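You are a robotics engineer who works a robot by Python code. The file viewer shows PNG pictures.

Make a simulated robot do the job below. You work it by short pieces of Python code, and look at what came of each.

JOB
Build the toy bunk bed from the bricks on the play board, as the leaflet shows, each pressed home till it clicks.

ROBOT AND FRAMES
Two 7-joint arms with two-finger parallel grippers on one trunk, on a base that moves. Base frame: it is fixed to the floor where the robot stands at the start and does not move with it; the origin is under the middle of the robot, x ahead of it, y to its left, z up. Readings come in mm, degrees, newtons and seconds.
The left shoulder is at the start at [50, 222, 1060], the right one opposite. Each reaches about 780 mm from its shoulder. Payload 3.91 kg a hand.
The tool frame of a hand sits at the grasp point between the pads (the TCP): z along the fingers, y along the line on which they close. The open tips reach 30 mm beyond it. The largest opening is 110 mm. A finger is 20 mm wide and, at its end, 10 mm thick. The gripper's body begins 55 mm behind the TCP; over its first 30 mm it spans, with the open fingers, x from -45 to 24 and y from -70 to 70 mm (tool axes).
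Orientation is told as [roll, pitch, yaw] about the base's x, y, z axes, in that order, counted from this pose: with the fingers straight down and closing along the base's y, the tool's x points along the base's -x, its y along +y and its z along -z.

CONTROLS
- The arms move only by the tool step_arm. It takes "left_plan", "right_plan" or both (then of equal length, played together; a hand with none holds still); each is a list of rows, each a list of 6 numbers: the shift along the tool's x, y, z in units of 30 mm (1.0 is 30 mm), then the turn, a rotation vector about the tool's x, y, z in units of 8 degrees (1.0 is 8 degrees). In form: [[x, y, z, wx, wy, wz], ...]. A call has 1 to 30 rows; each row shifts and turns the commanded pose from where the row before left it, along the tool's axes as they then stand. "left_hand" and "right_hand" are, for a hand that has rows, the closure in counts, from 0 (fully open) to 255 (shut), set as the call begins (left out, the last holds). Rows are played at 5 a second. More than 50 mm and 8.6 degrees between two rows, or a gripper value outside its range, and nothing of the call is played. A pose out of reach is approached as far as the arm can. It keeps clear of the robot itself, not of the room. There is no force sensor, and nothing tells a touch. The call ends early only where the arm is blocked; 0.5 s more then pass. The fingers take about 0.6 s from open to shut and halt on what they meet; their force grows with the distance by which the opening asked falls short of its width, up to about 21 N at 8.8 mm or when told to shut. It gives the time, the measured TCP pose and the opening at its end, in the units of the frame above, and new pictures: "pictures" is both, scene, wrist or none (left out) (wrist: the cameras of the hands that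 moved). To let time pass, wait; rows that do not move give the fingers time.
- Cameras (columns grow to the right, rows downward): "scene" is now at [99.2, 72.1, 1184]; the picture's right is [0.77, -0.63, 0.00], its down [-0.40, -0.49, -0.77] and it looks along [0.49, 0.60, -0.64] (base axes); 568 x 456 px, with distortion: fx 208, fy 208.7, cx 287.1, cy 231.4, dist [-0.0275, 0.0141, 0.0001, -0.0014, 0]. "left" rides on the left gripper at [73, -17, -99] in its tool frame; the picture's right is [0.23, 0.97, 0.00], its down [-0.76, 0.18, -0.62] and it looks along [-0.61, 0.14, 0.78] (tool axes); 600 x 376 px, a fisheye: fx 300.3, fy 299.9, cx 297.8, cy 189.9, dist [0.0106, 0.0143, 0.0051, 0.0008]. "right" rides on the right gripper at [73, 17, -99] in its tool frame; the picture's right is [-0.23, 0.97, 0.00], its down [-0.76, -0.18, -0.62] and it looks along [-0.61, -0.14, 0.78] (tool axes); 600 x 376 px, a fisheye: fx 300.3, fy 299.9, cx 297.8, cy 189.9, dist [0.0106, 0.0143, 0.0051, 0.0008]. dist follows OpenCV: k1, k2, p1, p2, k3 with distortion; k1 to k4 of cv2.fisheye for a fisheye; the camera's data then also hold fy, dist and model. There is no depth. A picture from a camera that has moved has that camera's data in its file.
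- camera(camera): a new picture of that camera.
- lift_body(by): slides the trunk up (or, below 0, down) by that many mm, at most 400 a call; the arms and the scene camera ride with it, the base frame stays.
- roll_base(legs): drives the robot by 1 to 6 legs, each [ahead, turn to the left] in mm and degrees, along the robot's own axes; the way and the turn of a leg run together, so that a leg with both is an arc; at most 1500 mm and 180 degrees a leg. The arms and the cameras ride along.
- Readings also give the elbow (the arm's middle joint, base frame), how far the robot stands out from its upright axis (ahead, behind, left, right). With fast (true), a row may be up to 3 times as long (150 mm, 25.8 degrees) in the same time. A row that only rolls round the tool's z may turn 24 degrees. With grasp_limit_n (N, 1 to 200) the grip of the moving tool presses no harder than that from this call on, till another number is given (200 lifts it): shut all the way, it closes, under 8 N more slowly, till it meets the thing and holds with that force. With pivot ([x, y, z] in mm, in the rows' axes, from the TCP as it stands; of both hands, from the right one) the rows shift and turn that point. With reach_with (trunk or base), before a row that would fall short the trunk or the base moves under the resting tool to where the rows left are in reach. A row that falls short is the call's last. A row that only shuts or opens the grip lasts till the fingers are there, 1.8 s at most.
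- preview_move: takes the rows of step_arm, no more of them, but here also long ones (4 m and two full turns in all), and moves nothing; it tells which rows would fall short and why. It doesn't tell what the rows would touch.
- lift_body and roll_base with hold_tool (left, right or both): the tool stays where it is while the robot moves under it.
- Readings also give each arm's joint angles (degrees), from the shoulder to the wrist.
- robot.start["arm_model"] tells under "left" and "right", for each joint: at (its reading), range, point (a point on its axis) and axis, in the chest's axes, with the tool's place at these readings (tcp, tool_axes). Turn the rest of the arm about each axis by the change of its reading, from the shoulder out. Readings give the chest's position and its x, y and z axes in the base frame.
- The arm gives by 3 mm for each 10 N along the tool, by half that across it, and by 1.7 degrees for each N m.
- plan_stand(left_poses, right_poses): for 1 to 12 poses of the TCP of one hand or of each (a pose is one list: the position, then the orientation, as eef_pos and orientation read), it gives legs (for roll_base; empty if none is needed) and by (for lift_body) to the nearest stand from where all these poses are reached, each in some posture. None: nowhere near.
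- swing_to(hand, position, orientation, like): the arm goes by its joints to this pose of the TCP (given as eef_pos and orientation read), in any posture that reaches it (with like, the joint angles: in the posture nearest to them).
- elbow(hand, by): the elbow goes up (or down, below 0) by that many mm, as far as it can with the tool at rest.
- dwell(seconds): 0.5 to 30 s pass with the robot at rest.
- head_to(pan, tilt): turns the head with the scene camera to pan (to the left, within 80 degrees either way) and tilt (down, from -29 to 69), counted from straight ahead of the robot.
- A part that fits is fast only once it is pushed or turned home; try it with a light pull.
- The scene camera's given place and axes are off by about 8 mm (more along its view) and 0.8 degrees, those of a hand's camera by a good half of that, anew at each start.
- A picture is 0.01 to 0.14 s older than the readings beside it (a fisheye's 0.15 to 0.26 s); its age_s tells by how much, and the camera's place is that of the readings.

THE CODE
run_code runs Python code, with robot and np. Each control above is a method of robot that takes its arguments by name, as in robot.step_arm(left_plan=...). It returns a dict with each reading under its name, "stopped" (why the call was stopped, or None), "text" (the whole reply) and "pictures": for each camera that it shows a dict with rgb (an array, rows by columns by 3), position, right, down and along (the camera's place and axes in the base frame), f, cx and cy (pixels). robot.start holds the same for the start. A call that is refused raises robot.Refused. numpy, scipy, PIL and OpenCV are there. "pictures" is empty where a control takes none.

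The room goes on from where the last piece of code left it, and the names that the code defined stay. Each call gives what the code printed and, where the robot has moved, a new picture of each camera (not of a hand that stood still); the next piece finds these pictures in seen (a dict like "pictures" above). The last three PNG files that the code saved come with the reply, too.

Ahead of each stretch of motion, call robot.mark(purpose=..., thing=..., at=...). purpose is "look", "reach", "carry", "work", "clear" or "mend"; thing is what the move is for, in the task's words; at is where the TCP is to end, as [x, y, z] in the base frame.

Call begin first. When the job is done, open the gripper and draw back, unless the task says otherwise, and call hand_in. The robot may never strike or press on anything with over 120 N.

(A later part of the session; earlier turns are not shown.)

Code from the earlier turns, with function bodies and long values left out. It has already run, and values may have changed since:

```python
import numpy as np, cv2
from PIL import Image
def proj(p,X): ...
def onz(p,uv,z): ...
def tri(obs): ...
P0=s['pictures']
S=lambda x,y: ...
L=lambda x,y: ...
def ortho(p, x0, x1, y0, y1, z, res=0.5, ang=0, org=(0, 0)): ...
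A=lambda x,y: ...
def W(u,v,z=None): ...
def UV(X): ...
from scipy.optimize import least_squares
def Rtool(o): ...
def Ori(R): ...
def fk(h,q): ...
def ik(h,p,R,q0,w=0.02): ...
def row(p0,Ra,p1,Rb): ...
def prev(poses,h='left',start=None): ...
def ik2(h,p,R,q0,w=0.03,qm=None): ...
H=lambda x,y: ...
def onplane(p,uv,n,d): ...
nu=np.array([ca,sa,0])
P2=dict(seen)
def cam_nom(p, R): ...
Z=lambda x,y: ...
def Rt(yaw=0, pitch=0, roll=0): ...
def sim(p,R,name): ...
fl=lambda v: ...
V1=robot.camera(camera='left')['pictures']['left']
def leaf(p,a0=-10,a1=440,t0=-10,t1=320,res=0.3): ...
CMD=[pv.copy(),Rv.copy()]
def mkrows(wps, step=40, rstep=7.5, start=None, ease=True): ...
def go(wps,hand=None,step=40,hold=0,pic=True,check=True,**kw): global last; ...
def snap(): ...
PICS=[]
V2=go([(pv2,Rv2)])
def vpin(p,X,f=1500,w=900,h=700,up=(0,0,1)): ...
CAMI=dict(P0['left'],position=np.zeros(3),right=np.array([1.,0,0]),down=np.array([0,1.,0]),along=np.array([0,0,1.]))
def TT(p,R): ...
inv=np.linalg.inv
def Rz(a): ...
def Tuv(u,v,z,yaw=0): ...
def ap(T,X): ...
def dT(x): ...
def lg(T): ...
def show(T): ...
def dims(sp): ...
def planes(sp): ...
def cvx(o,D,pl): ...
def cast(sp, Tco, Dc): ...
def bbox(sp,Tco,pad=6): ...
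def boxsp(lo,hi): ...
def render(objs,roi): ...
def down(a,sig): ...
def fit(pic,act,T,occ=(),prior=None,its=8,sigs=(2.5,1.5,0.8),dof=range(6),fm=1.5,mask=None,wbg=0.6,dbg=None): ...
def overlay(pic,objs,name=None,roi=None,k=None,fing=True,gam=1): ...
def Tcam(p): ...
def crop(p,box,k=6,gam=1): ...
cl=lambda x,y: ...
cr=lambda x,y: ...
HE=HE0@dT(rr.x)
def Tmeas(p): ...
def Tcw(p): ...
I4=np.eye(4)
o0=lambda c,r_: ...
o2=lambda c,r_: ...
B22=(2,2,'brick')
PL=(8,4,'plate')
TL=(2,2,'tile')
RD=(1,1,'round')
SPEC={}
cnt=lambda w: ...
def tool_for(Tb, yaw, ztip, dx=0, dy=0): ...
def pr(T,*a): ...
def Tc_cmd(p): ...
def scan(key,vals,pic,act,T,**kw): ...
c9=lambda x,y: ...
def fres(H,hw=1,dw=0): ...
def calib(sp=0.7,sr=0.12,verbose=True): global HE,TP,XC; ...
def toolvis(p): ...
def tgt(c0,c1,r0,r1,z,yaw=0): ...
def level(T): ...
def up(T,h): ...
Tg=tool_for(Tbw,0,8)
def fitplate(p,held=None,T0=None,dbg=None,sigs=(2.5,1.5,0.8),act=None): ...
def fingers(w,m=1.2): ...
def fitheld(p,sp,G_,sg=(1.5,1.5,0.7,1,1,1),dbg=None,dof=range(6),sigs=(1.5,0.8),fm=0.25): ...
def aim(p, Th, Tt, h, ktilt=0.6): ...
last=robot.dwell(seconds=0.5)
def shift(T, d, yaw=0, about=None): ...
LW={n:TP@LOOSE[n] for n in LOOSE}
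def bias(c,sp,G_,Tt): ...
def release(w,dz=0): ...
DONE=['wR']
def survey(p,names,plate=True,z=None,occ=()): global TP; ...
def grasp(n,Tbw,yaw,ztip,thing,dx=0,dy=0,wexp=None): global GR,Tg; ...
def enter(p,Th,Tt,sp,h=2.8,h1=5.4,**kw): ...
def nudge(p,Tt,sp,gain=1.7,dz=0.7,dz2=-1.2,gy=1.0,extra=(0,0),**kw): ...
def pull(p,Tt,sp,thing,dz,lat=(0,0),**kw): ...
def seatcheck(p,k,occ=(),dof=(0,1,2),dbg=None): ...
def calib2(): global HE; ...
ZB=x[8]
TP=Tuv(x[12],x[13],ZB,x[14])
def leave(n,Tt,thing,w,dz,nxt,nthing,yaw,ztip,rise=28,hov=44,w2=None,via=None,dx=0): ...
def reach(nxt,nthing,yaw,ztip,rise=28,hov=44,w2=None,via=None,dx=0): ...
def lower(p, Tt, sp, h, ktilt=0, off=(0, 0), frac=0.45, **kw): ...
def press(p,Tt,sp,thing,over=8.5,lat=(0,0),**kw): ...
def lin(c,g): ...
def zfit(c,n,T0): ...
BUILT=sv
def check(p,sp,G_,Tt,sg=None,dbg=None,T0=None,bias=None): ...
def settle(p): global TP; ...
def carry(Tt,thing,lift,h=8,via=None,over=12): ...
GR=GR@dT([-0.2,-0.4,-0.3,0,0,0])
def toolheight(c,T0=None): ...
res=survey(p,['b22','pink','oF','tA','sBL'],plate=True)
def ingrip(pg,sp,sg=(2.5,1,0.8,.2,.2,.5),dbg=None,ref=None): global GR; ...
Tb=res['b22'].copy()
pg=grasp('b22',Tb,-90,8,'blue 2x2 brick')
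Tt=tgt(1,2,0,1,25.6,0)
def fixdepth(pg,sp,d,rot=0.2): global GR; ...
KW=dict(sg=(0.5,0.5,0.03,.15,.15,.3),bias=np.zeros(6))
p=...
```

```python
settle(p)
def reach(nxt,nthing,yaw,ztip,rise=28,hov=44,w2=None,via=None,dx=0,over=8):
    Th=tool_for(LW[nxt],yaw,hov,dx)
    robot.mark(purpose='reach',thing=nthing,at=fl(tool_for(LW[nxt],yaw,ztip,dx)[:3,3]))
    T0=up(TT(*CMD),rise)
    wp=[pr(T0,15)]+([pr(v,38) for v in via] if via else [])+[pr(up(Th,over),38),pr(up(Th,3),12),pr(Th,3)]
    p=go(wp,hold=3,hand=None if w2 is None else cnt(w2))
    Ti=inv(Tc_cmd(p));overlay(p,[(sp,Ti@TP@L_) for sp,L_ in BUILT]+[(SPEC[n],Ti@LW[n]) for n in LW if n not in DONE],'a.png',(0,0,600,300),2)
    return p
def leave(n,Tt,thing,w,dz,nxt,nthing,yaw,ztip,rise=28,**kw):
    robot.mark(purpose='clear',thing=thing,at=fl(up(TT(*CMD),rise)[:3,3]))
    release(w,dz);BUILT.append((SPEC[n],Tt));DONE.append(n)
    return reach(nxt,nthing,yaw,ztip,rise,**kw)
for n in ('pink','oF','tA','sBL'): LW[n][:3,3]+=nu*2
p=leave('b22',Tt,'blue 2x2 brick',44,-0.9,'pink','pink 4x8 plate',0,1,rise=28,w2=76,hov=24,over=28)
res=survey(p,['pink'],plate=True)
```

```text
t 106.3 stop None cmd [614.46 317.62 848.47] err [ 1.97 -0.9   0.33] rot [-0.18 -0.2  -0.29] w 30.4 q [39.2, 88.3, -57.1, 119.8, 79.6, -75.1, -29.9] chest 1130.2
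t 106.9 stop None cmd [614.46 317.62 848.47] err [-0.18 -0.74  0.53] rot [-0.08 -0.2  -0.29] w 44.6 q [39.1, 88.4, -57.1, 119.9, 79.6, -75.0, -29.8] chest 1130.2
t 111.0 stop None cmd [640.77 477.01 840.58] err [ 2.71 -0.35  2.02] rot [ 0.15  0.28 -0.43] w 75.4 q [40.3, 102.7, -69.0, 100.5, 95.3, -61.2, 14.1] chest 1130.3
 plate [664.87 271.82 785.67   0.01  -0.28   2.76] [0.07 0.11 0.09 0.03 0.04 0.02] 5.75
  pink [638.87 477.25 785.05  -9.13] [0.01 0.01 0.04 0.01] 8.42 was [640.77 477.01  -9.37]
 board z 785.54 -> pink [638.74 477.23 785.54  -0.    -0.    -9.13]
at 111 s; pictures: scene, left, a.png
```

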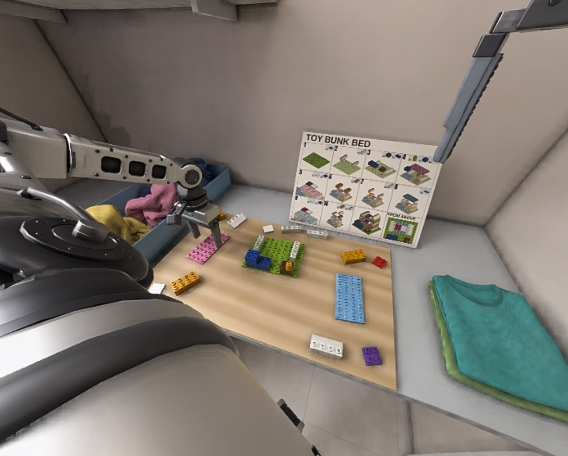

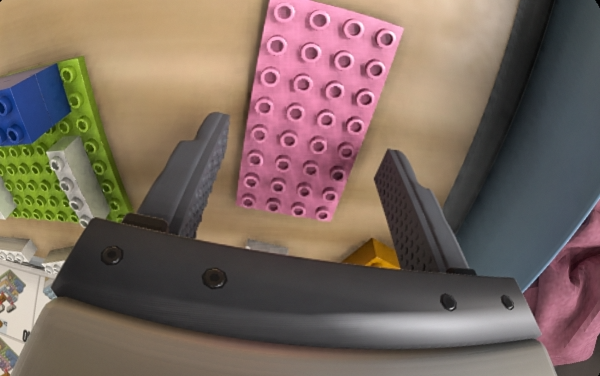

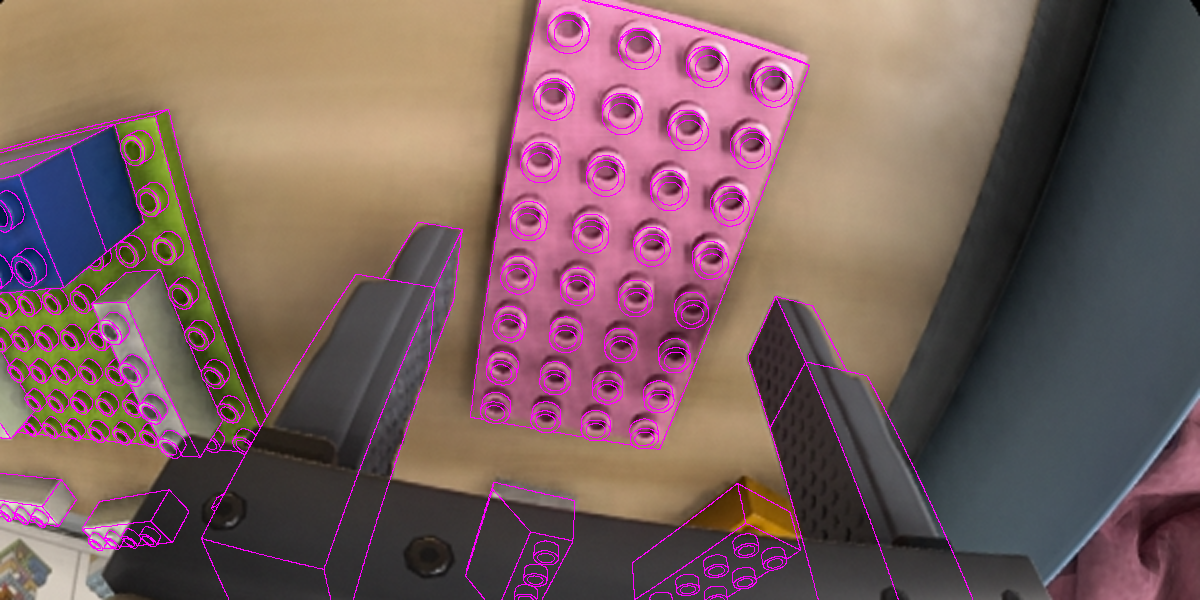

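```python
def grasp(n,Tbw,yaw,ztip,thing,dx=0,dy=0):
    global GR,Tg
    Tg=tool_for(Tbw,yaw,ztip,dx,dy);GR=inv(Tg)@Tbw
    robot.mark(purpose='reach',thing=thing,at=fl(Tg[:3,3]))
    go([pr(up(Tg,9),18),pr(up(Tg,2.5),7),pr(Tg,2.5)],pic=False)
    return go([],hand=255,hold=2)
Tb=res['pink'].copy();Tb[2,3]=785.1
pg=grasp('pink',Tb,0,1.2,'pink 4x8 plate')
ingrip(pg,PL,sg=(2.5,1,1.5,.5,.5,1),dbg='a.png',ref=['plate'])
assert 59<last['left_width']<66
Tt=tgt(1,8,3,6,25.6,-90)
p=carry(Tt,'pink 4x8 plate',56,h=8,over=24)
KP=dict(sg=(1,1,1,.5,.5,.5),bias=np.zeros(6))
Th=check(p,PL,GR,Tt,dbg='b.png',**KP)
overlay(p,[(sp,p['Tp']@L_) for sp,L_ in BUILT]+[(PL,p['Thraw'])],'c.png',(100,0,520,260),3)
```

```text
t 111.9 stop None cmd [638.74 477.23 816.3 ] err [ 2.9  -0.68  1.8 ] rot [ 0.23  0.17 -0.17] w 75.3 q [38.6, 100.8, -71.1, 99.4, 93.9, -57.6, 15.3] chest 1130.4
t 112.6 stop None cmd [638.74 477.23 816.3 ] err [ 2.72 -0.81  1.8 ] rot [ 0.21  0.07 -0.17] w 62.8 q [38.6, 100.8, -71.1, 99.4, 94.0, -57.5, 15.3] chest 1130.3
 held vs expected [ 0.76 -0.1   0.14 -0.12 -0.27 -0.26] sd [0.02 0.02 0.03 0.05 0.03 0.02] rms 8.36
 in tool [-0.76 -0.1  31.06]
 TCP over board by plate 30.35 0.09
t 116.9 stop None cmd [680.86 273.19 851.25] err [ 1.75 -0.09  2.35] rot [ 0.04 -0.28 -0.12] w 62.8 q [50.4, 72.1, -59.4, 104.7, 76.5, -85.8, -31.7] chest 1130.9
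 plate fit sd [0.02 0.02 0.05 0.04 0.04 0.02] rms 5.23 | tool vis-cmd [0.41 0.3  1.19] [ 0.02 -0.36  0.16]
 held vs expected [-0.15 -0.2   0.17 -0.06  0.09 -0.03] sd [0.02 0.01 0.03 0.05 0.03 0.01] rms 7.62
 PART vs SEAT [-0.43  0.42  9.35  0.29  0.1   0.13]
at 117 s; pictures: scene, left, a.png, b.png, c.png
```

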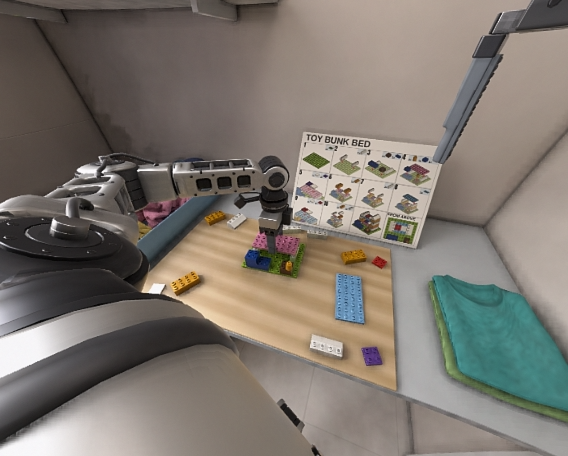

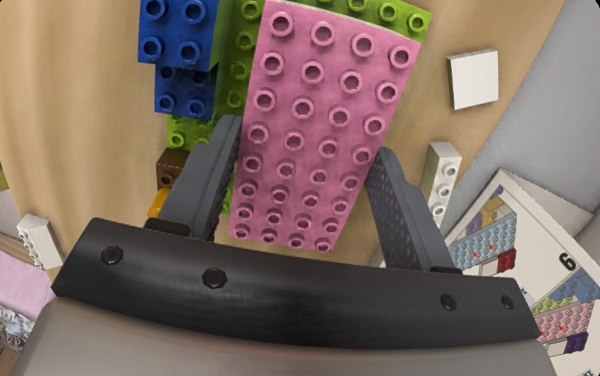

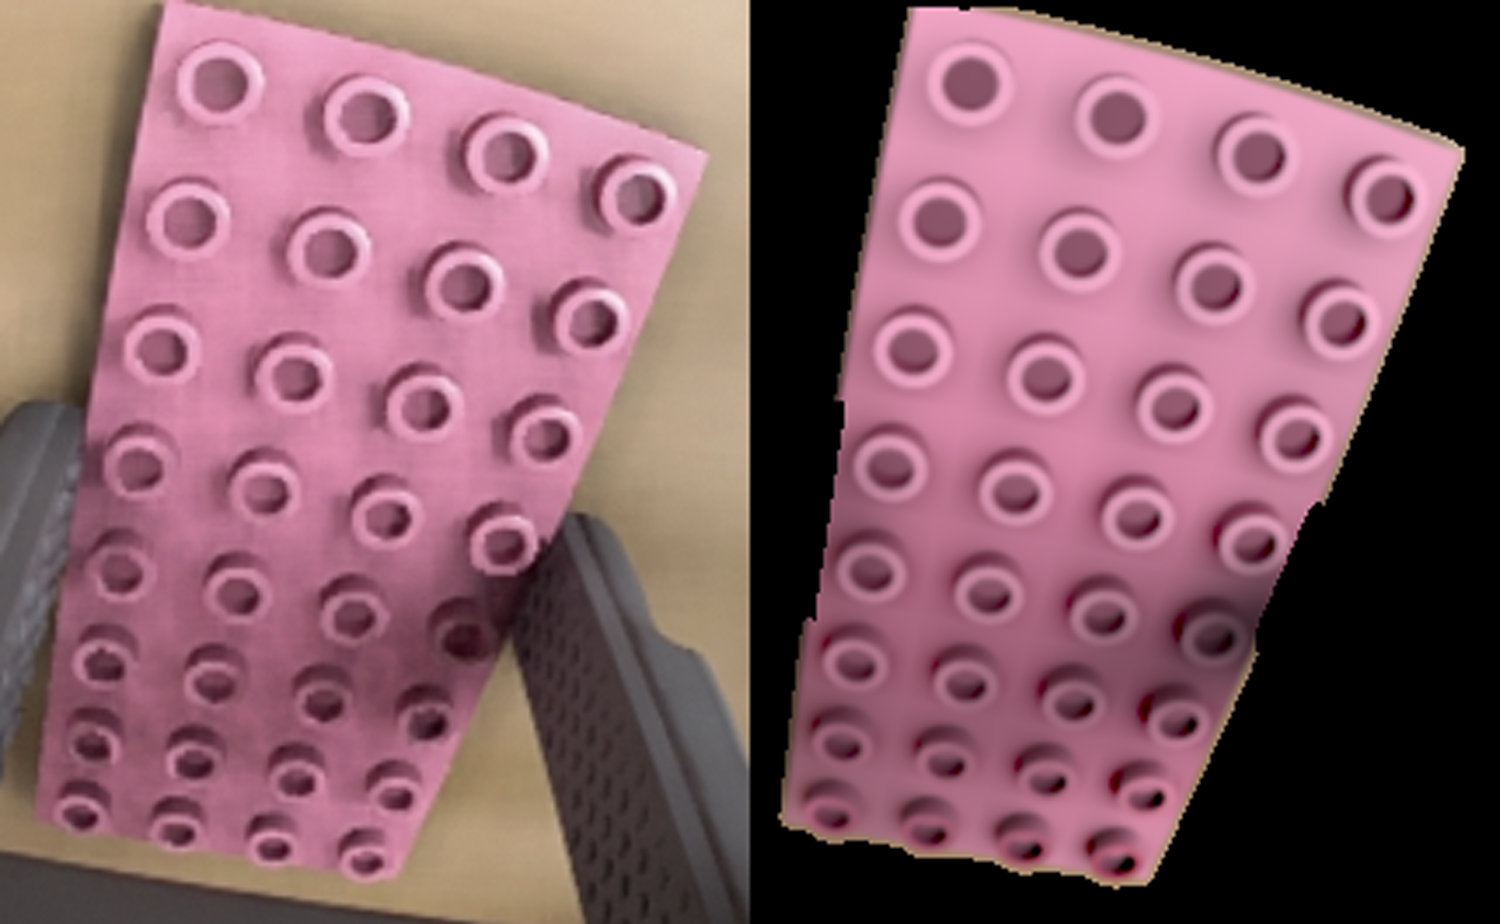

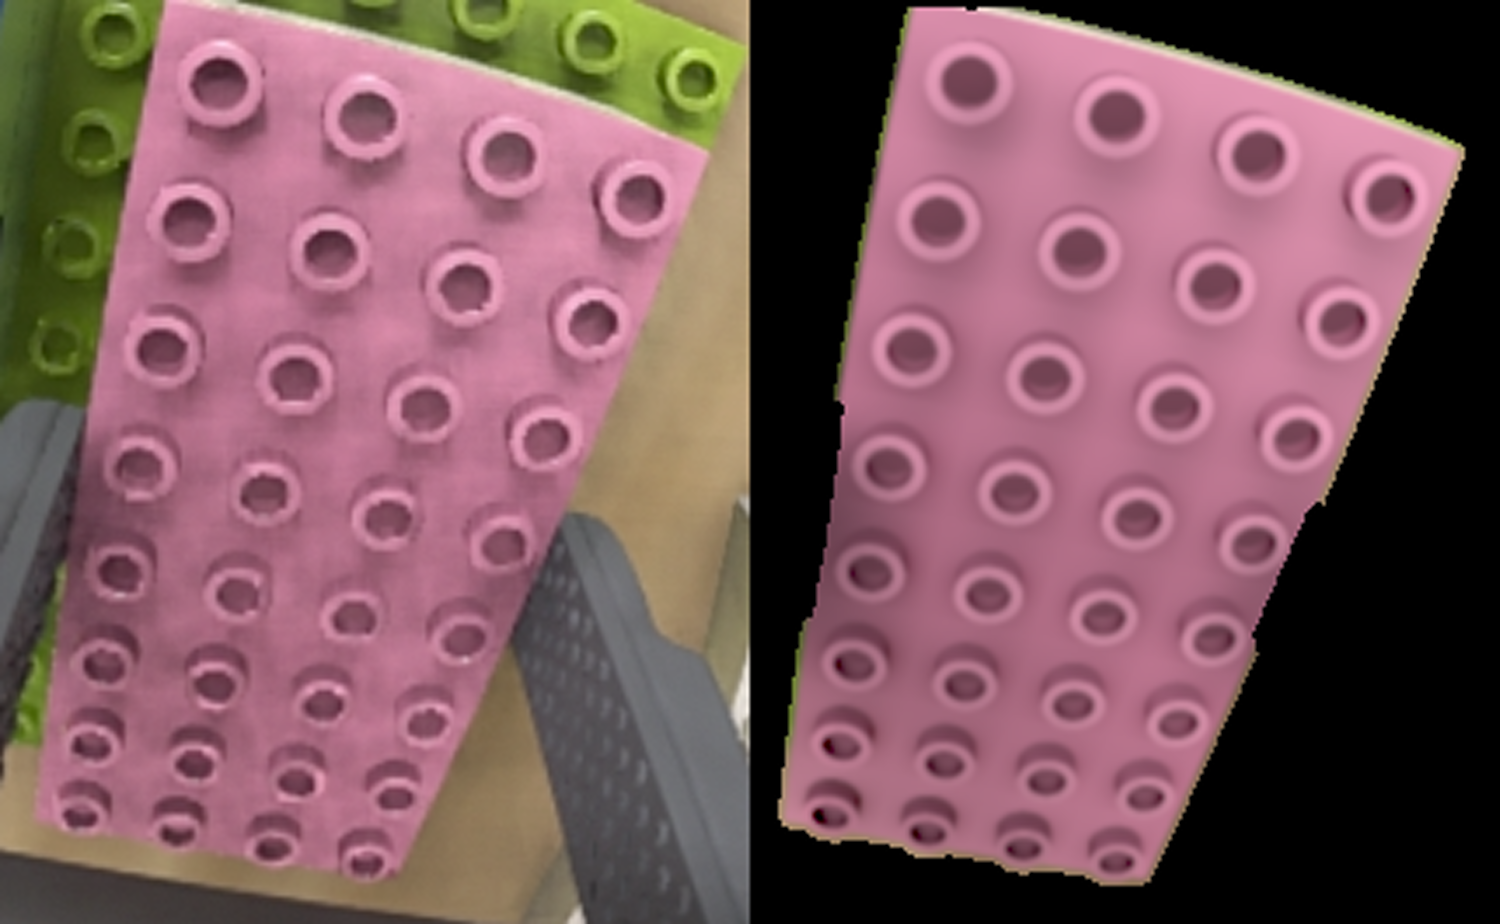

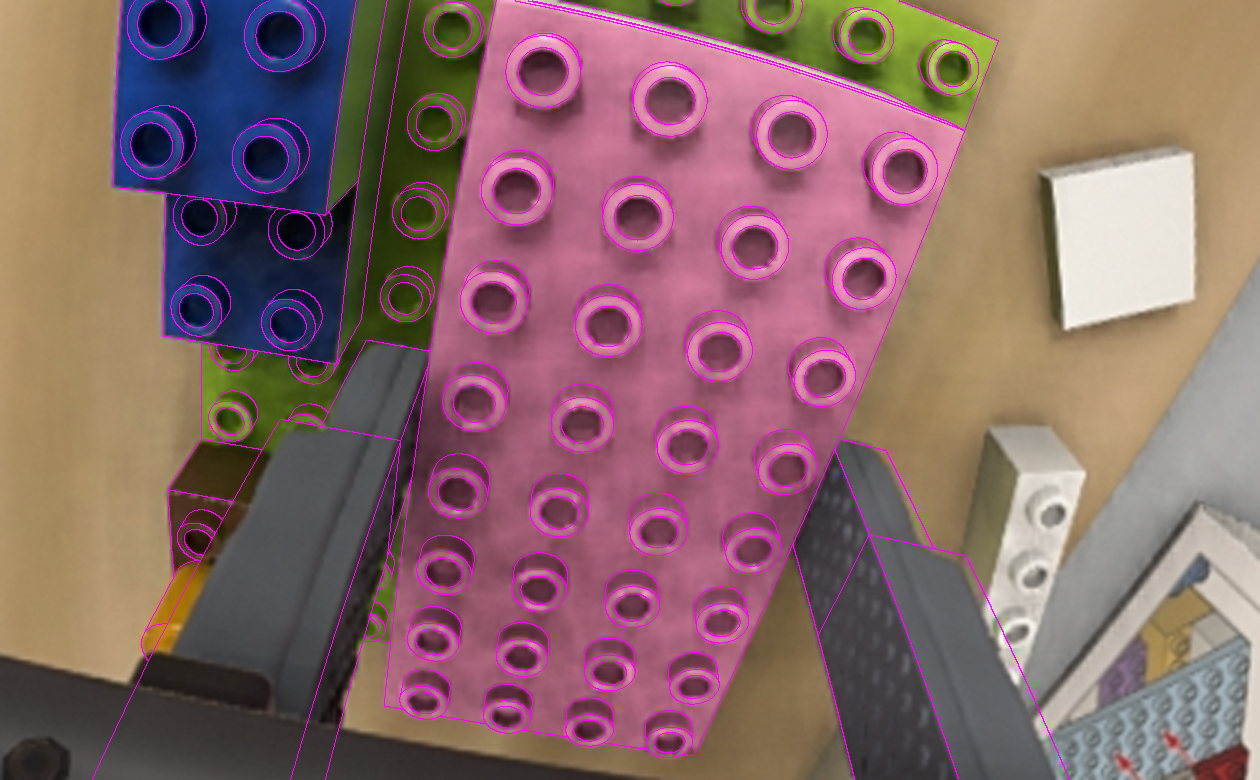

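```python
GR=HE@p['Thraw']
p=lower(p,Tt,PL,2.8,frac=0.4,**KP)
```

```text
t 118.6 stop None cmd [680.44 272.74 844.7 ] err [ 1.23 -0.41  2.6 ] rot [ 0.14 -0.27 -0.09] w 62.8 q [49.8, 72.0, -59.7, 104.6, 76.1, -84.9, -31.6] chest 1130.9
 plate fit sd [0.02 0.02 0.04 0.03 0.03 0.02] rms 5.57 | tool vis-cmd [0.31 0.31 2.12] [-0.06 -0.37  0.12]
 held vs expected [-0.   -0.01  0.   -0.02  0.    0.  ] sd [0.02 0.01 0.03 0.05 0.03 0.01] rms 8.16
 PART vs SEAT [ 0.03 -0.12  3.74  0.28  0.02 -0.04]
at 119 s; pictures: scene, left
```

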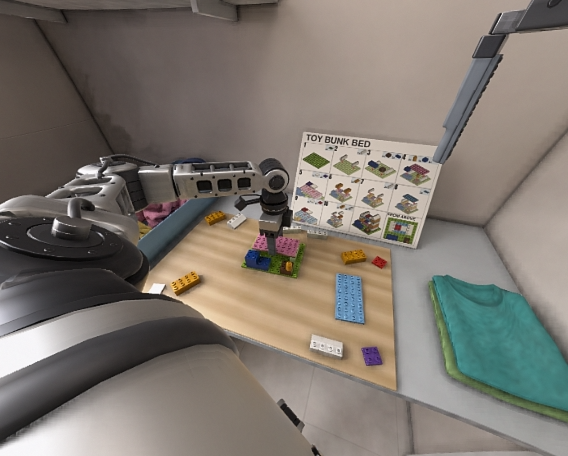

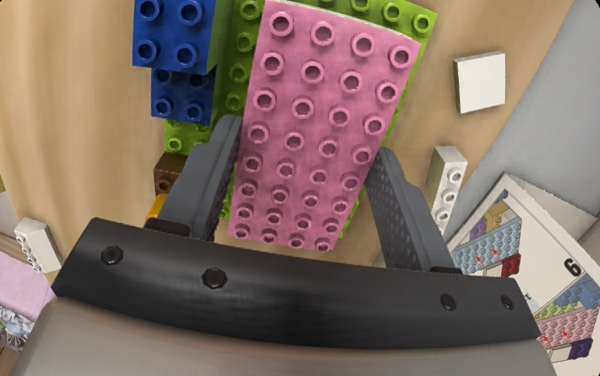

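```python
p=press(p,Tt,PL,'pink 4x8 plate',9.0,**KP)
```

```text
t 120.5 stop None cmd [680.44 272.74 831.96] err [ 0.69  0.08 11.24] rot [-0.07 -0.08 -0.19] w 62.8 q [49.3, 71.6, -59.8, 103.8, 76.0, -84.4, -32.1] chest 1129.9
 plate fit sd [0.02 0.02 0.04 0.03 0.03 0.02] rms 5.3 | tool vis-cmd [ 0.47  0.35 11.2 ] [-0.22 -0.22  0.12]
 held vs expected [-0.02 -0.04  0.16 -0.1  -0.01 -0.  ] sd [0.02 0.01 0.03 0.05 0.03 0.01] rms 7.66
 PART vs SEAT [ 0.05 -0.08  0.24  0.05 -0.15 -0.04]
 force about 30 N
at 121 s; pictures: scene, left
```

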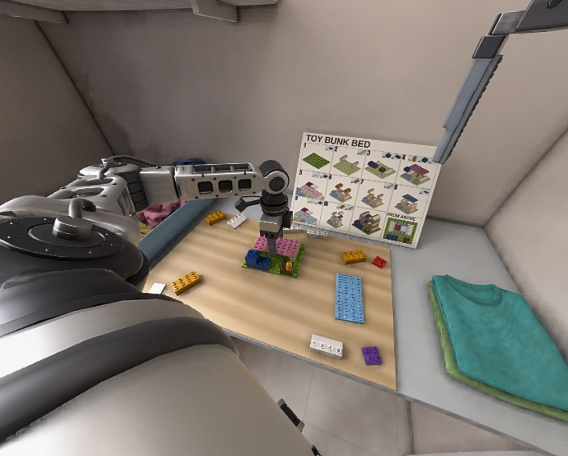

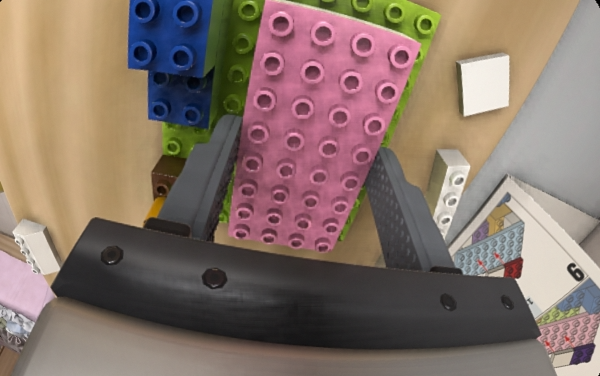

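```python
def more(p,Tt,sp,d,**kw):
    q=go([pr(up(TT(*CMD),-d),2)],hold=3);check(q,sp,GR,Tt,T0=p['Tp'],**kw)
    q['defl']=p['defl']+(toolvis(q)[2,3]-q['cmd'][0][2])-(toolvis(p)[2,3]-p['cmd'][0][2]);print(' force',round(q['defl']/0.3),'tool went down',round(toolvis(p)[2,3]-toolvis(q)[2,3],2));return q
p=more(p,Tt,PL,3.5,**KP)
```

```text
t 121.6 stop None cmd [680.44 272.74 828.46] err [ 0.39 -0.77 12.34] rot [-0.26 -0.19 -0.49] w 62.8 q [49.1, 71.4, -59.9, 103.6, 75.9, -84.0, -32.4] chest 1129.9
 plate fit sd [0.02 0.02 0.04 0.03 0.03 0.02] rms 5.54 | tool vis-cmd [ 0.45  0.04 12.33] [-0.25 -0.24 -0.14]
 held vs expected [-0.33 -0.03  2.39 -0.09  0.12  0.24] sd [0.02 0.01 0.03 0.05 0.03 0.01] rms 7.83
 PART vs SEAT [ 0.07 -0.1   0.1   0.07 -0.05 -0.06]
 force 34 tool went down 2.36
at 122 s; pictures: scene
```

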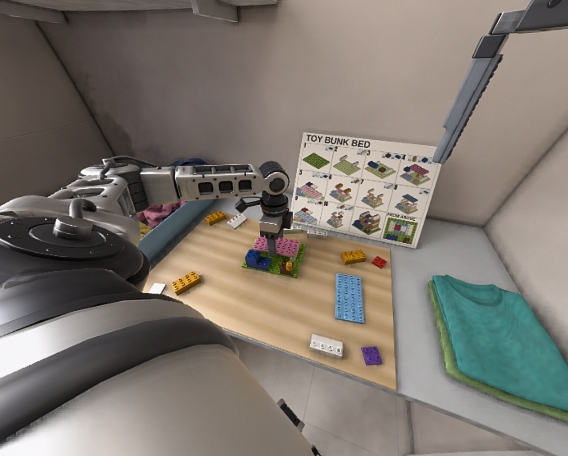

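```python
GR=HE@p['Thraw']
p,Th=pull(p,Tt,PL,'pink 4x8 plate',12.8,**KP)
```

```text
t 123.1 stop None cmd [680.44 272.74 841.26] err [ 0.3  -0.73  2.34] rot [ 0.03 -0.08 -0.09] w 62.8 q [49.3, 71.7, -59.6, 103.9, 76.2, -84.5, -32.2] chest 1130.3
 plate fit sd [0.02 0.02 0.04 0.03 0.03 0.02] rms 4.62 | tool vis-cmd [ 0.41  0.04 -0.44] [-0.25 -0.27 -0.12]
 held vs expected [-0.01  0.03  0.03 -0.02 -0.03  0.01] sd [0.02 0.01 0.03 0.05 0.03 0.01] rms 7.04
 PART vs SEAT [ 0.06 -0.1   0.16  0.08 -0.08 -0.04]
 plate lifted [-0.65  0.2   0.51  0.27  0.26  0.12]
at 123 s; pictures: scene
```

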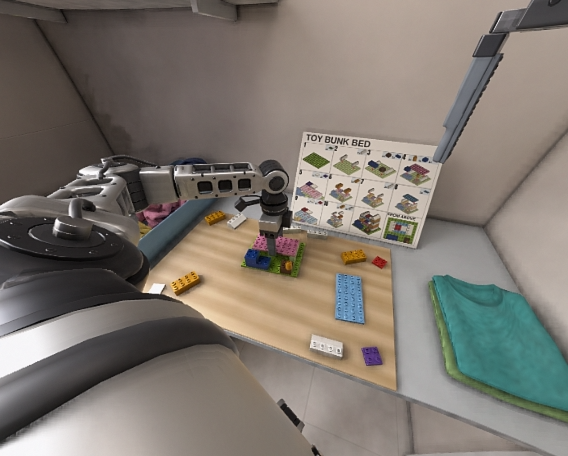

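```python
from scipy.ndimage import map_coordinates
hov_=[V1,V2,P0['left'],P2['left']]+[c for c in PICS if c.get('w',0) and (31.2<c['w']<60 or 70<c['w']<100)]
ws=[110,110,110,110]+[c['w'] for c in hov_[4:]];print(ws)
def epts(w,hw,dw):
    y=w/2+dw;o=[]
    for x in np.linspace(-7,7,8): o.append(((x,y,30),(1,0,0)))
    for z in np.linspace(22,28,4): o.append(((-hw,y,z),(0,0,1)))
    for t in (1.0,2.0): o+=[((hw,y+t,30),(0,1,0)),((hw,-y-t,30),(0,1,0))]
    if w>70:
        for x in np.linspace(-7,7,8): o.append(((x,-y,30),(1,0,0)))
        for z in np.linspace(22,28,4): o.append(((-hw,-y,z),(0,0,1)))
    elif w<37:
        for z in (27,28.5): o.append(((hw,-y,z),(0,0,1)))
    return np.array([a for a,_ in o],float),np.array([b for _,b in o],float)
obs=[];Hi=inv(HE)
for c,w in zip(hov_,ws):
    im=(c['rgb']/255.)**2.2;X,Dv=epts(w,9.6,0.7);u=proj(CAMI,ap(Hi,X));d=proj(CAMI,ap(Hi,X+Dv*0.1))-u;d/=np.linalg.norm(d,axis=1)[:,None];n=np.c_[-d[:,1],d[:,0]]
    ts=np.arange(-3.5,3.51,0.1)
    for k in range(len(X)):
        pr_=np.mean([[map_coordinates(im[...,ch],(u[k]+ts[:,None]*n[k]+s_*d[k])[:,::-1].T,order=3) for ch in range(3)] for s_ in(-0.7,0.7)],0)
        a,b=pr_[:,:8].mean(1),pr_[:,-8:].mean(1)
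        if np.linalg.norm(a-b)<0.05: continue
        f=((pr_.T-a)@(b-a))/((b-a)@(b-a));j=np.nonzero((f[:-1]<0.5)&(f[1:]>=0.5))[0]
        if len(j)==1: obs.append((w,k,u[k]+ts[j[0]]*n[k]+0.05*n[k],n[k]))
def f(x):
    H=HE.copy();H[:3,3]+=x[:3];Hi=inv(H)
    return np.array([(proj(CAMI,ap(Hi,epts(w,x[3],x[4])[0][k]))[0]-uv)@n for w,k,uv,n in obs])
rr=least_squares(lambda x:np.r_[f(x)/0.25,(x[3]-10)/0.5],[0,0,0,9.6,0.7],loss='soft_l1')
print(len(obs),rr.x,np.sqrt(np.diag(inv(rr.jac.T@rr.jac))),f(rr.x).std())
```

```text
[110, 110, 110, 110, 35.9, 35.6, 43.7, 44.4, 31.7, 43.6, 75.4]
235 [ 0.26  0.2  -0.28  9.7   0.7 ] [0.06 0.02 0.11 0.03 0.04] 0.3591412995420543
at 123 s; pictures: none, as the robot has not moved
```

```python
settle(p)
HE[:3,3]+=rr.x[:3];ZB+=0.28;TP[2,3]=ZB
for n in LW: LW[n][2,3]=ZB
p=leave('pink',Tt,'pink 4x8 plate',69,-1.4,'tA','white 2x2 tile',-90,4.5,rise=30,w2=None,hov=24,over=28)
```

```text
t 123.6 stop None cmd [680.44 272.74 839.86] err [ 1.42 -1.39  3.14] rot [ 0.03 -0.08 -0.09] w 62.8 q [49.2, 71.4, -59.7, 103.7, 76.0, -84.5, -32.1] chest 1130.4
t 124.2 stop None cmd [680.44 272.74 839.86] err [ 1.42 -1.39  3.24] rot [ 0.03 -0.08 -0.09] w 68.8 q [49.2, 71.4, -59.6, 103.7, 76.0, -84.4, -32.1] chest 1130.4
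t 127.1 stop None cmd [768.76 330.82 840.86] err [3.21 0.28 1.14] rot [ 0.   -0.   -0.35] w 68.8 q [52.7, 65.5, -55.6, 77.5, 75.8, -86.6, -22.5] chest 1130.4
at 127 s; pictures: scene, left, a.png
```

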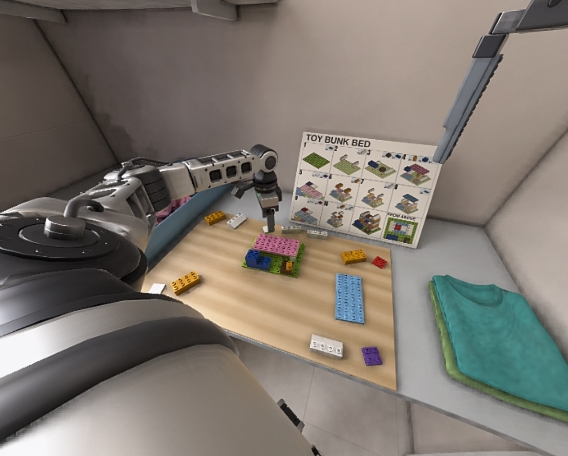

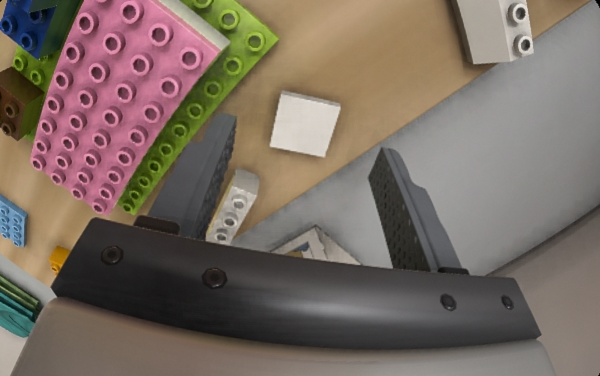

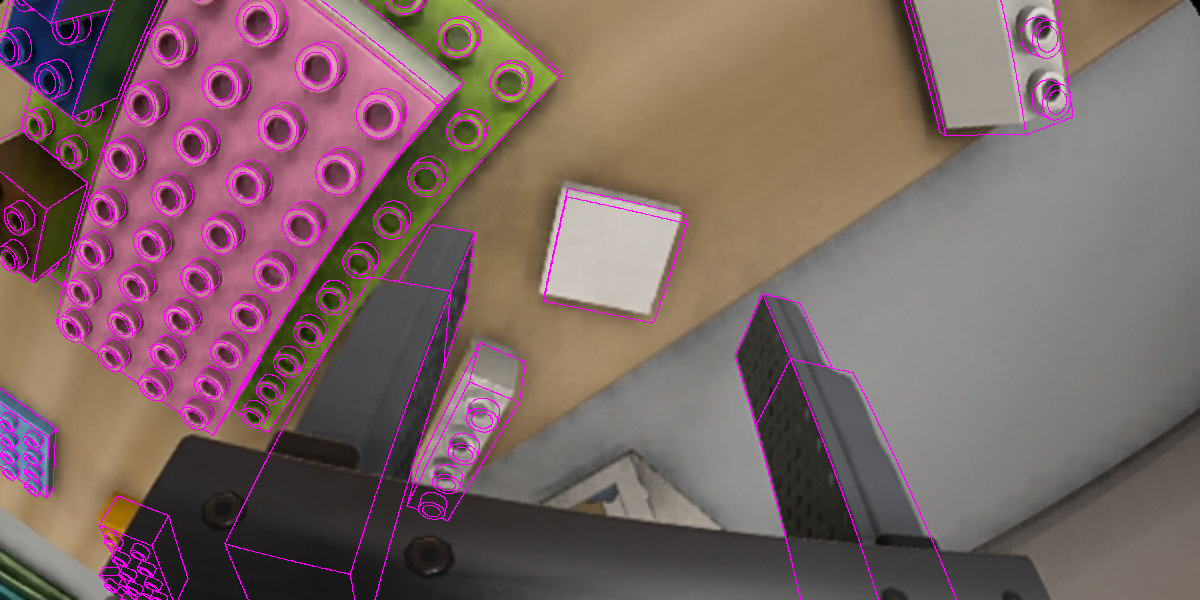

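```python
res=survey(p,['tA','wB1'],plate=True)
seatcheck(p,len(BUILT)-1,dof=range(6))
def descend(Tbw,yaw,ztip,thing,hand=None,dx=0):
    global GR,Tg
    Tg=tool_for(Tbw,yaw,ztip,dx,0);GR=inv(Tg)@Tbw
    robot.mark(purpose='reach',thing=thing,at=fl(Tg[:3,3]))
    return go([pr(up(Tg,10),5 if hand else 12),pr(up(Tg,3),7),pr(Tg,1.5)],hand=None if hand is None else cnt(hand),hold=3)
def tipheight(c,refs):
    out=[]
    for n in refs:
        T0=inv(Tc_cmd(c))@(TP if n=='plate' else LW[n])
        T2,i=fit(c,BUILT if n=='plate' else [(SPEC[n],I4)],T0,sigs=(2.5,1.5,0.8),its=7,prior=(T0,[5,5,3,0.15,0.15,3]))
        h=(inv(T2)@inv(HE))[2,3]-30;print(' tips over board by',n,round(h,2),i['sd'][2].round(2));out.append(h)
    return out
pd_=descend(res['tA'],-90,4.6,'white 2x2 tile',hand=42)
hs=tipheight(pd_,['plate'])
Tq=fitheld(pd_,TL,GR,sg=(2,2,2,.2,.2,2),dbg='a.png')
```

```text
plate [664.49 270.87 785.07  -0.09  -0.06   3.08] [0.02 0.03 0.03 0.02 0.02 0.01] 6.52
  tA [766.85 330.88 784.67  34.54] [0.03 0.07 0.14 0.08] 2.17 was [768.76 330.82  34.35]
  wB1 [779.42 253.39 784.31 -70.88] [0.4  0.1  0.41 0.16] 5.88 was [781.35 253.32 -71.52]
 board z 784.97 -> tA [766.73 330.97 784.97  -0.     0.    34.55]
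 built 7 (8, 4, 'plate') [ 0.05 -0.02 -0.03 -0.   -0.05 -0.02] [0.03 0.02 0.04 0.03 0.03 0.01] 6.84
t 129.0 stop None cmd [766.73 330.97 819.57] err [ 2.34 -0.57  0.93] rot [ 0.    0.   -0.55] w 42.0 q [50.4, 64.7, -56.1, 76.5, 75.2, -83.7, -22.7] chest 1130.4
 tips over board by plate 3.92 0.02
 held vs expected [ 0.2   0.34  0.62 -0.03 -0.14  0.05] sd [0.04 0.09 0.15 0.14 0.16 0.1 ] rms 2.74
at 129 s; pictures: scene, left, a.png
```

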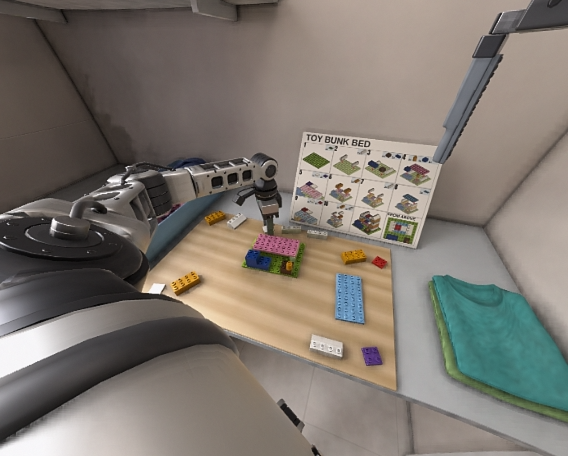

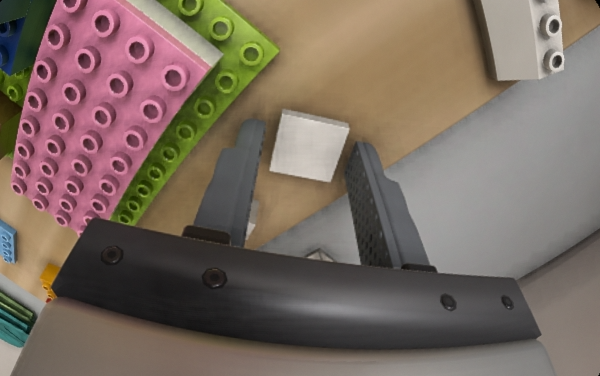

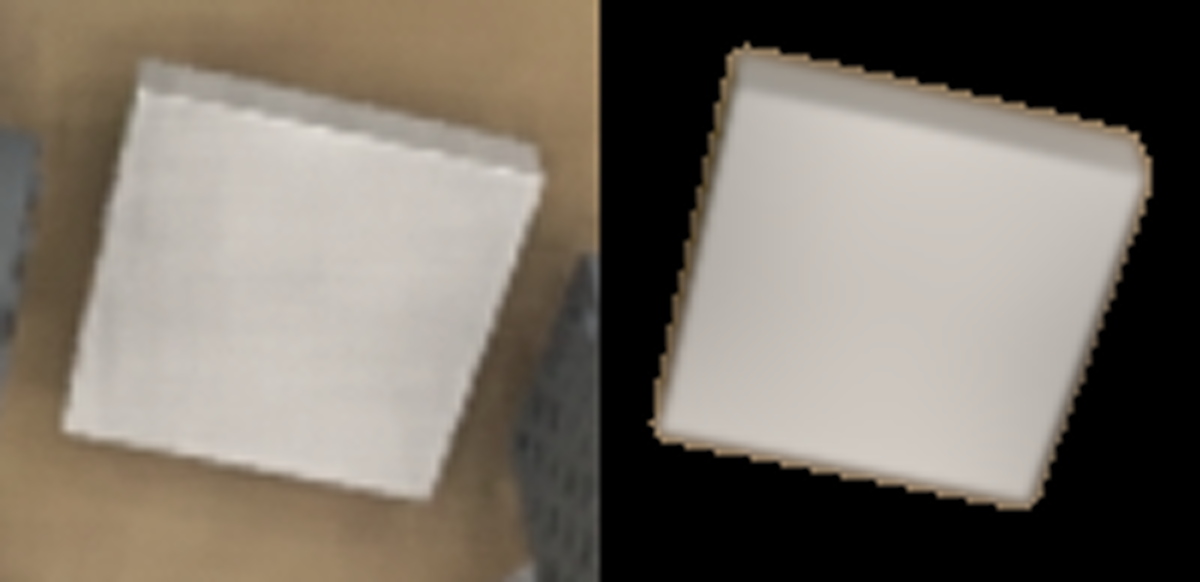

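```python
go([pr(up(TT(*CMD),0.7),1)],hold=1,pic=False)
pg=go([],hand=255,hold=2)
ingrip(pg,TL,sg=(2,1,1.5,.3,.3,.5),dbg='a.png',ref=['plate'])
```

```text
t 129.5 stop None cmd [766.73 330.97 820.27] err [ 2.38 -0.48  1.83] rot [ 0.    0.   -0.55] w 42.0 q [50.5, 64.8, -56.1, 76.6, 75.2, -83.8, -22.7] chest 1130.4
t 130.3 stop None cmd [766.73 330.97 820.27] err [ 2.43 -0.39  2.03] rot [ 0.    0.   -0.55] w 31.1 q [50.5, 64.8, -56.1, 76.6, 75.2, -83.8, -22.6] chest 1130.4
 held vs expected [-0.08  0.35 -0.88 -0.17 -0.05  0.07] sd [0.09 0.16 0.27 0.23 0.25 0.17] rms 3.69
 in tool [ 0.35 -0.08 35.48]
 TCP over board by plate 35.3 0.02
at 130 s; pictures: scene, left, a.png
```

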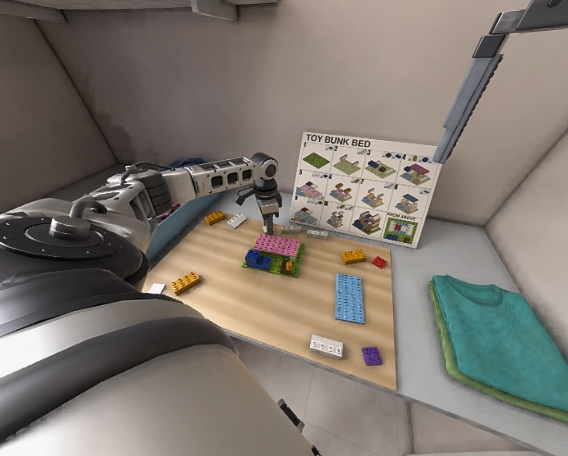

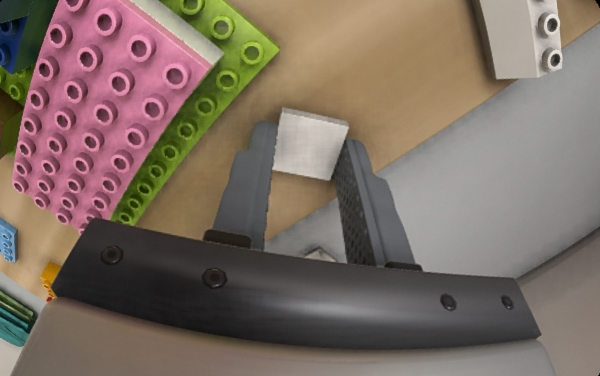

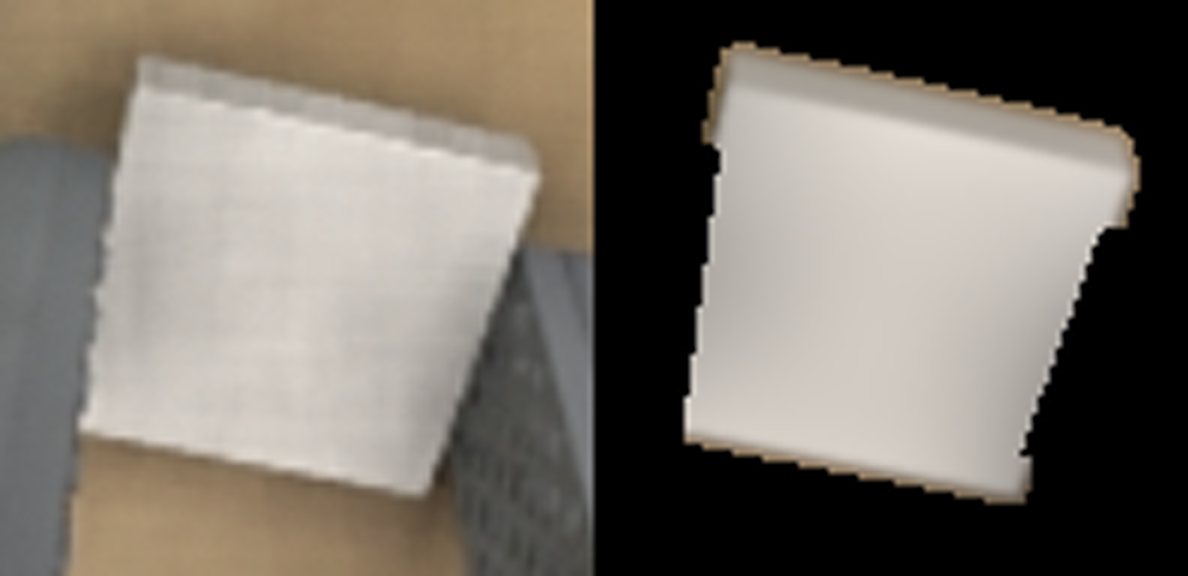

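```python
fixdepth(pg,TL,35.3)
Tt=tgt(5,6,4,5,32.0,0)
robot.mark(purpose='carry',thing='white 2x2 tile',at=fl((TP@Tt@inv(GR))[:3,3]))
q=go([pr(up(TT(*CMD),5),2.5)],hold=2)
Tq=fitheld(q,TL,GR,sg=(1,1,1,.5,.5,.5))
assert last['left_width']>29 and np.abs(lg(inv(inv(HE)@GR)@Tq)).max()<1
p=carry(Tt,'white 2x2 tile',40,h=8,over=6)
Th=check(p,TL,GR,Tt,dbg='b.png',**KW)
overlay(p,[(sp,p['Tp']@L_) for sp,L_ in BUILT]+[(TL,p['Thraw'])],'c.png',(130,0,480,250),4)
```

```text
held vs expected [ 0.01 -0.   -0.    0.   -0.02  0.02] sd [0.06 0.03 0.02 0.13 0.18 0.15] rms 3.69
 in tool [ 0.44 -0.1  35.3 ]
t 131.2 stop None cmd [766.73 330.97 825.27] err [ 2.56 -0.79  0.93] rot [ 0.    0.   -0.55] w 31.1 q [50.9, 65.1, -55.8, 77.1, 75.4, -84.5, -22.5] chest 1130.4
 held vs expected [ 0.71 -1.08 -1.79 -1.29  0.33 -0.19] sd [0.08 0.12 0.22 0.26 0.34 0.18] rms 3.5
Traceback (most recent call last):
  File "code86", line 7, in <module>
    assert last['left_width']>29 and np.abs(lg(inv(inv(HE)@GR)@Tq)).max()<1
           ^^^^^^^^^^^^^^^^^^^^^^^^^^^^^^^^^^^^^^^^^^^^^^^^^^^^^^^^^^^^^^^^
AssertionError
at 131 s; pictures: scene, left
```

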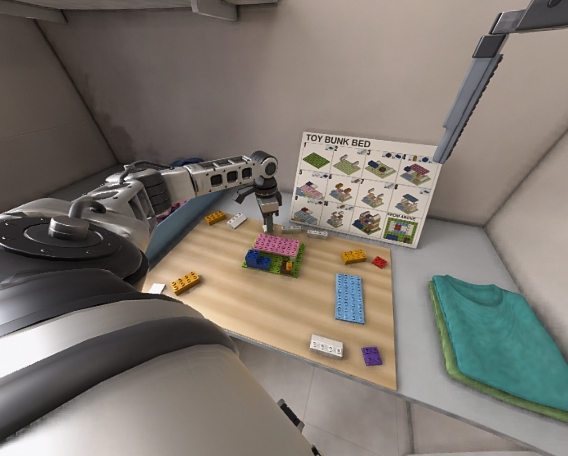

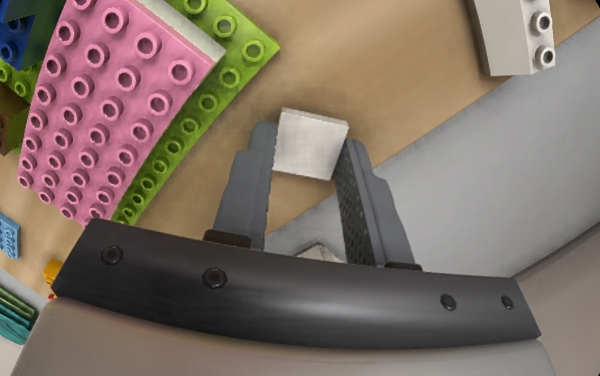

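```python
Tq=fitheld(q,TL,GR,dbg='b.png',sg=KW['sg'])
Image.fromarray(np.hstack([crop(pg,(260,95,365,195),7),crop(q,(260,95,365,195),7)])).save('a.png')
```

```text
held vs expected [-0.03 -0.02 -0.01  0.04 -0.01 -0.1 ] sd [0.06 0.03 0.03 0.12 0.14 0.15] rms 3.63
at 131 s; pictures: b.png, a.png
```

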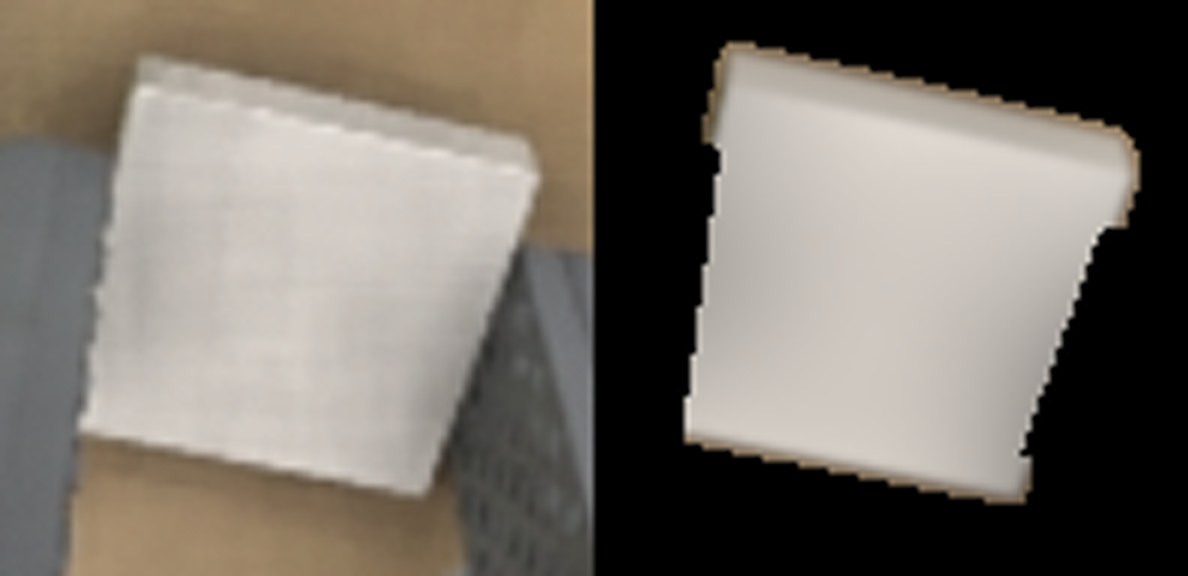

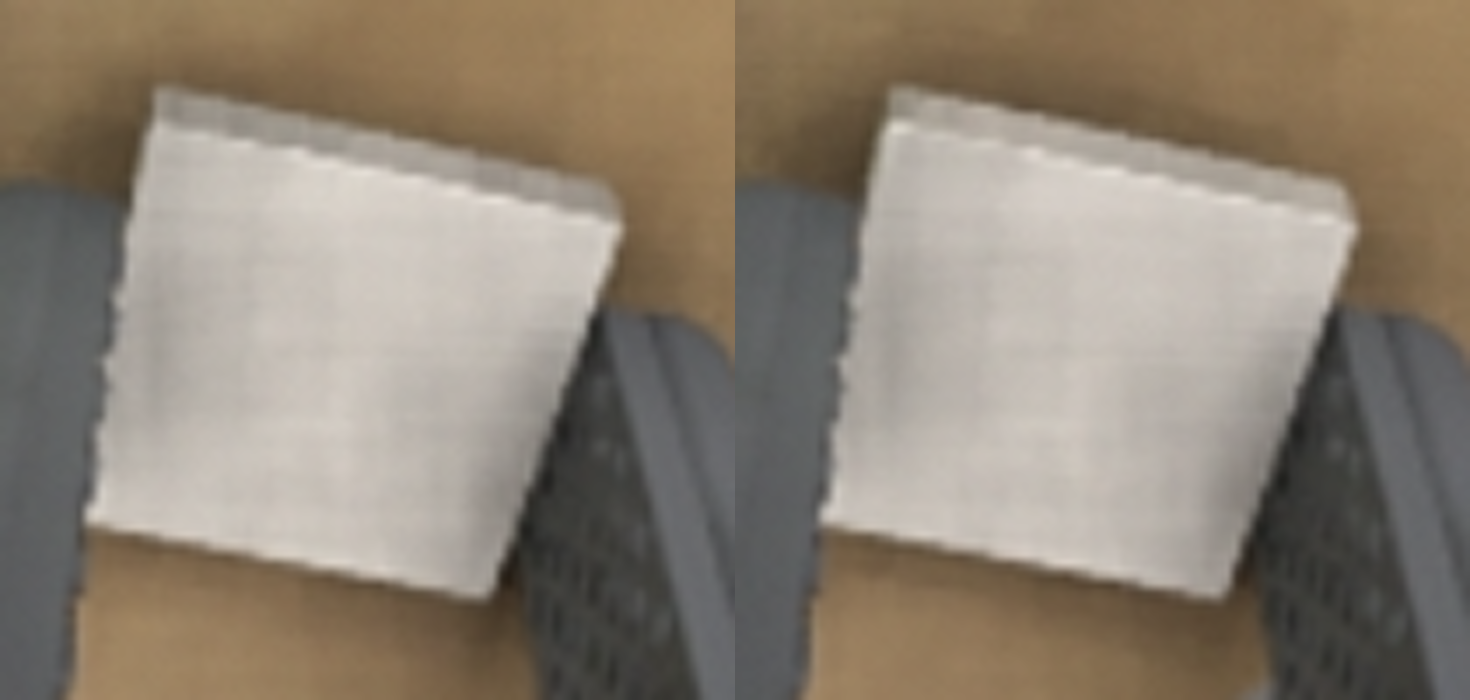

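```python
p=carry(Tt,'white 2x2 tile',40,h=8,over=6)
Th=check(p,TL,GR,Tt,dbg='b.png',**KW)
overlay(p,[(sp,p['Tp']@L_) for sp,L_ in BUILT]+[(TL,p['Thraw'])],'c.png',(130,0,480,250),4)
```

```text
t 134.1 stop None cmd [681.49 255.22 862.16] err [-0.14 -0.19  0.74] rot [-0.17  0.02 -0.19] w 31.1 q [50.6, 69.0, -57.1, 104.4, 76.2, -89.0, -30.1] chest 1132.1
 plate fit sd [0.02 0.02 0.03 0.03 0.03 0.01] rms 6.59 | tool vis-cmd [-0.74 -1.02  0.14] [-0.19  0.04  0.1 ]
 held vs expected [ 0.07 -0.05 -0.01  0.08  0.    0.05] sd [0.05 0.03 0.03 0.13 0.14 0.14] rms 3.19
 PART vs SEAT [-0.76 -1.15  8.13 -0.1   0.05  0.15]
at 134 s; pictures: scene, left, b.png, c.png
```

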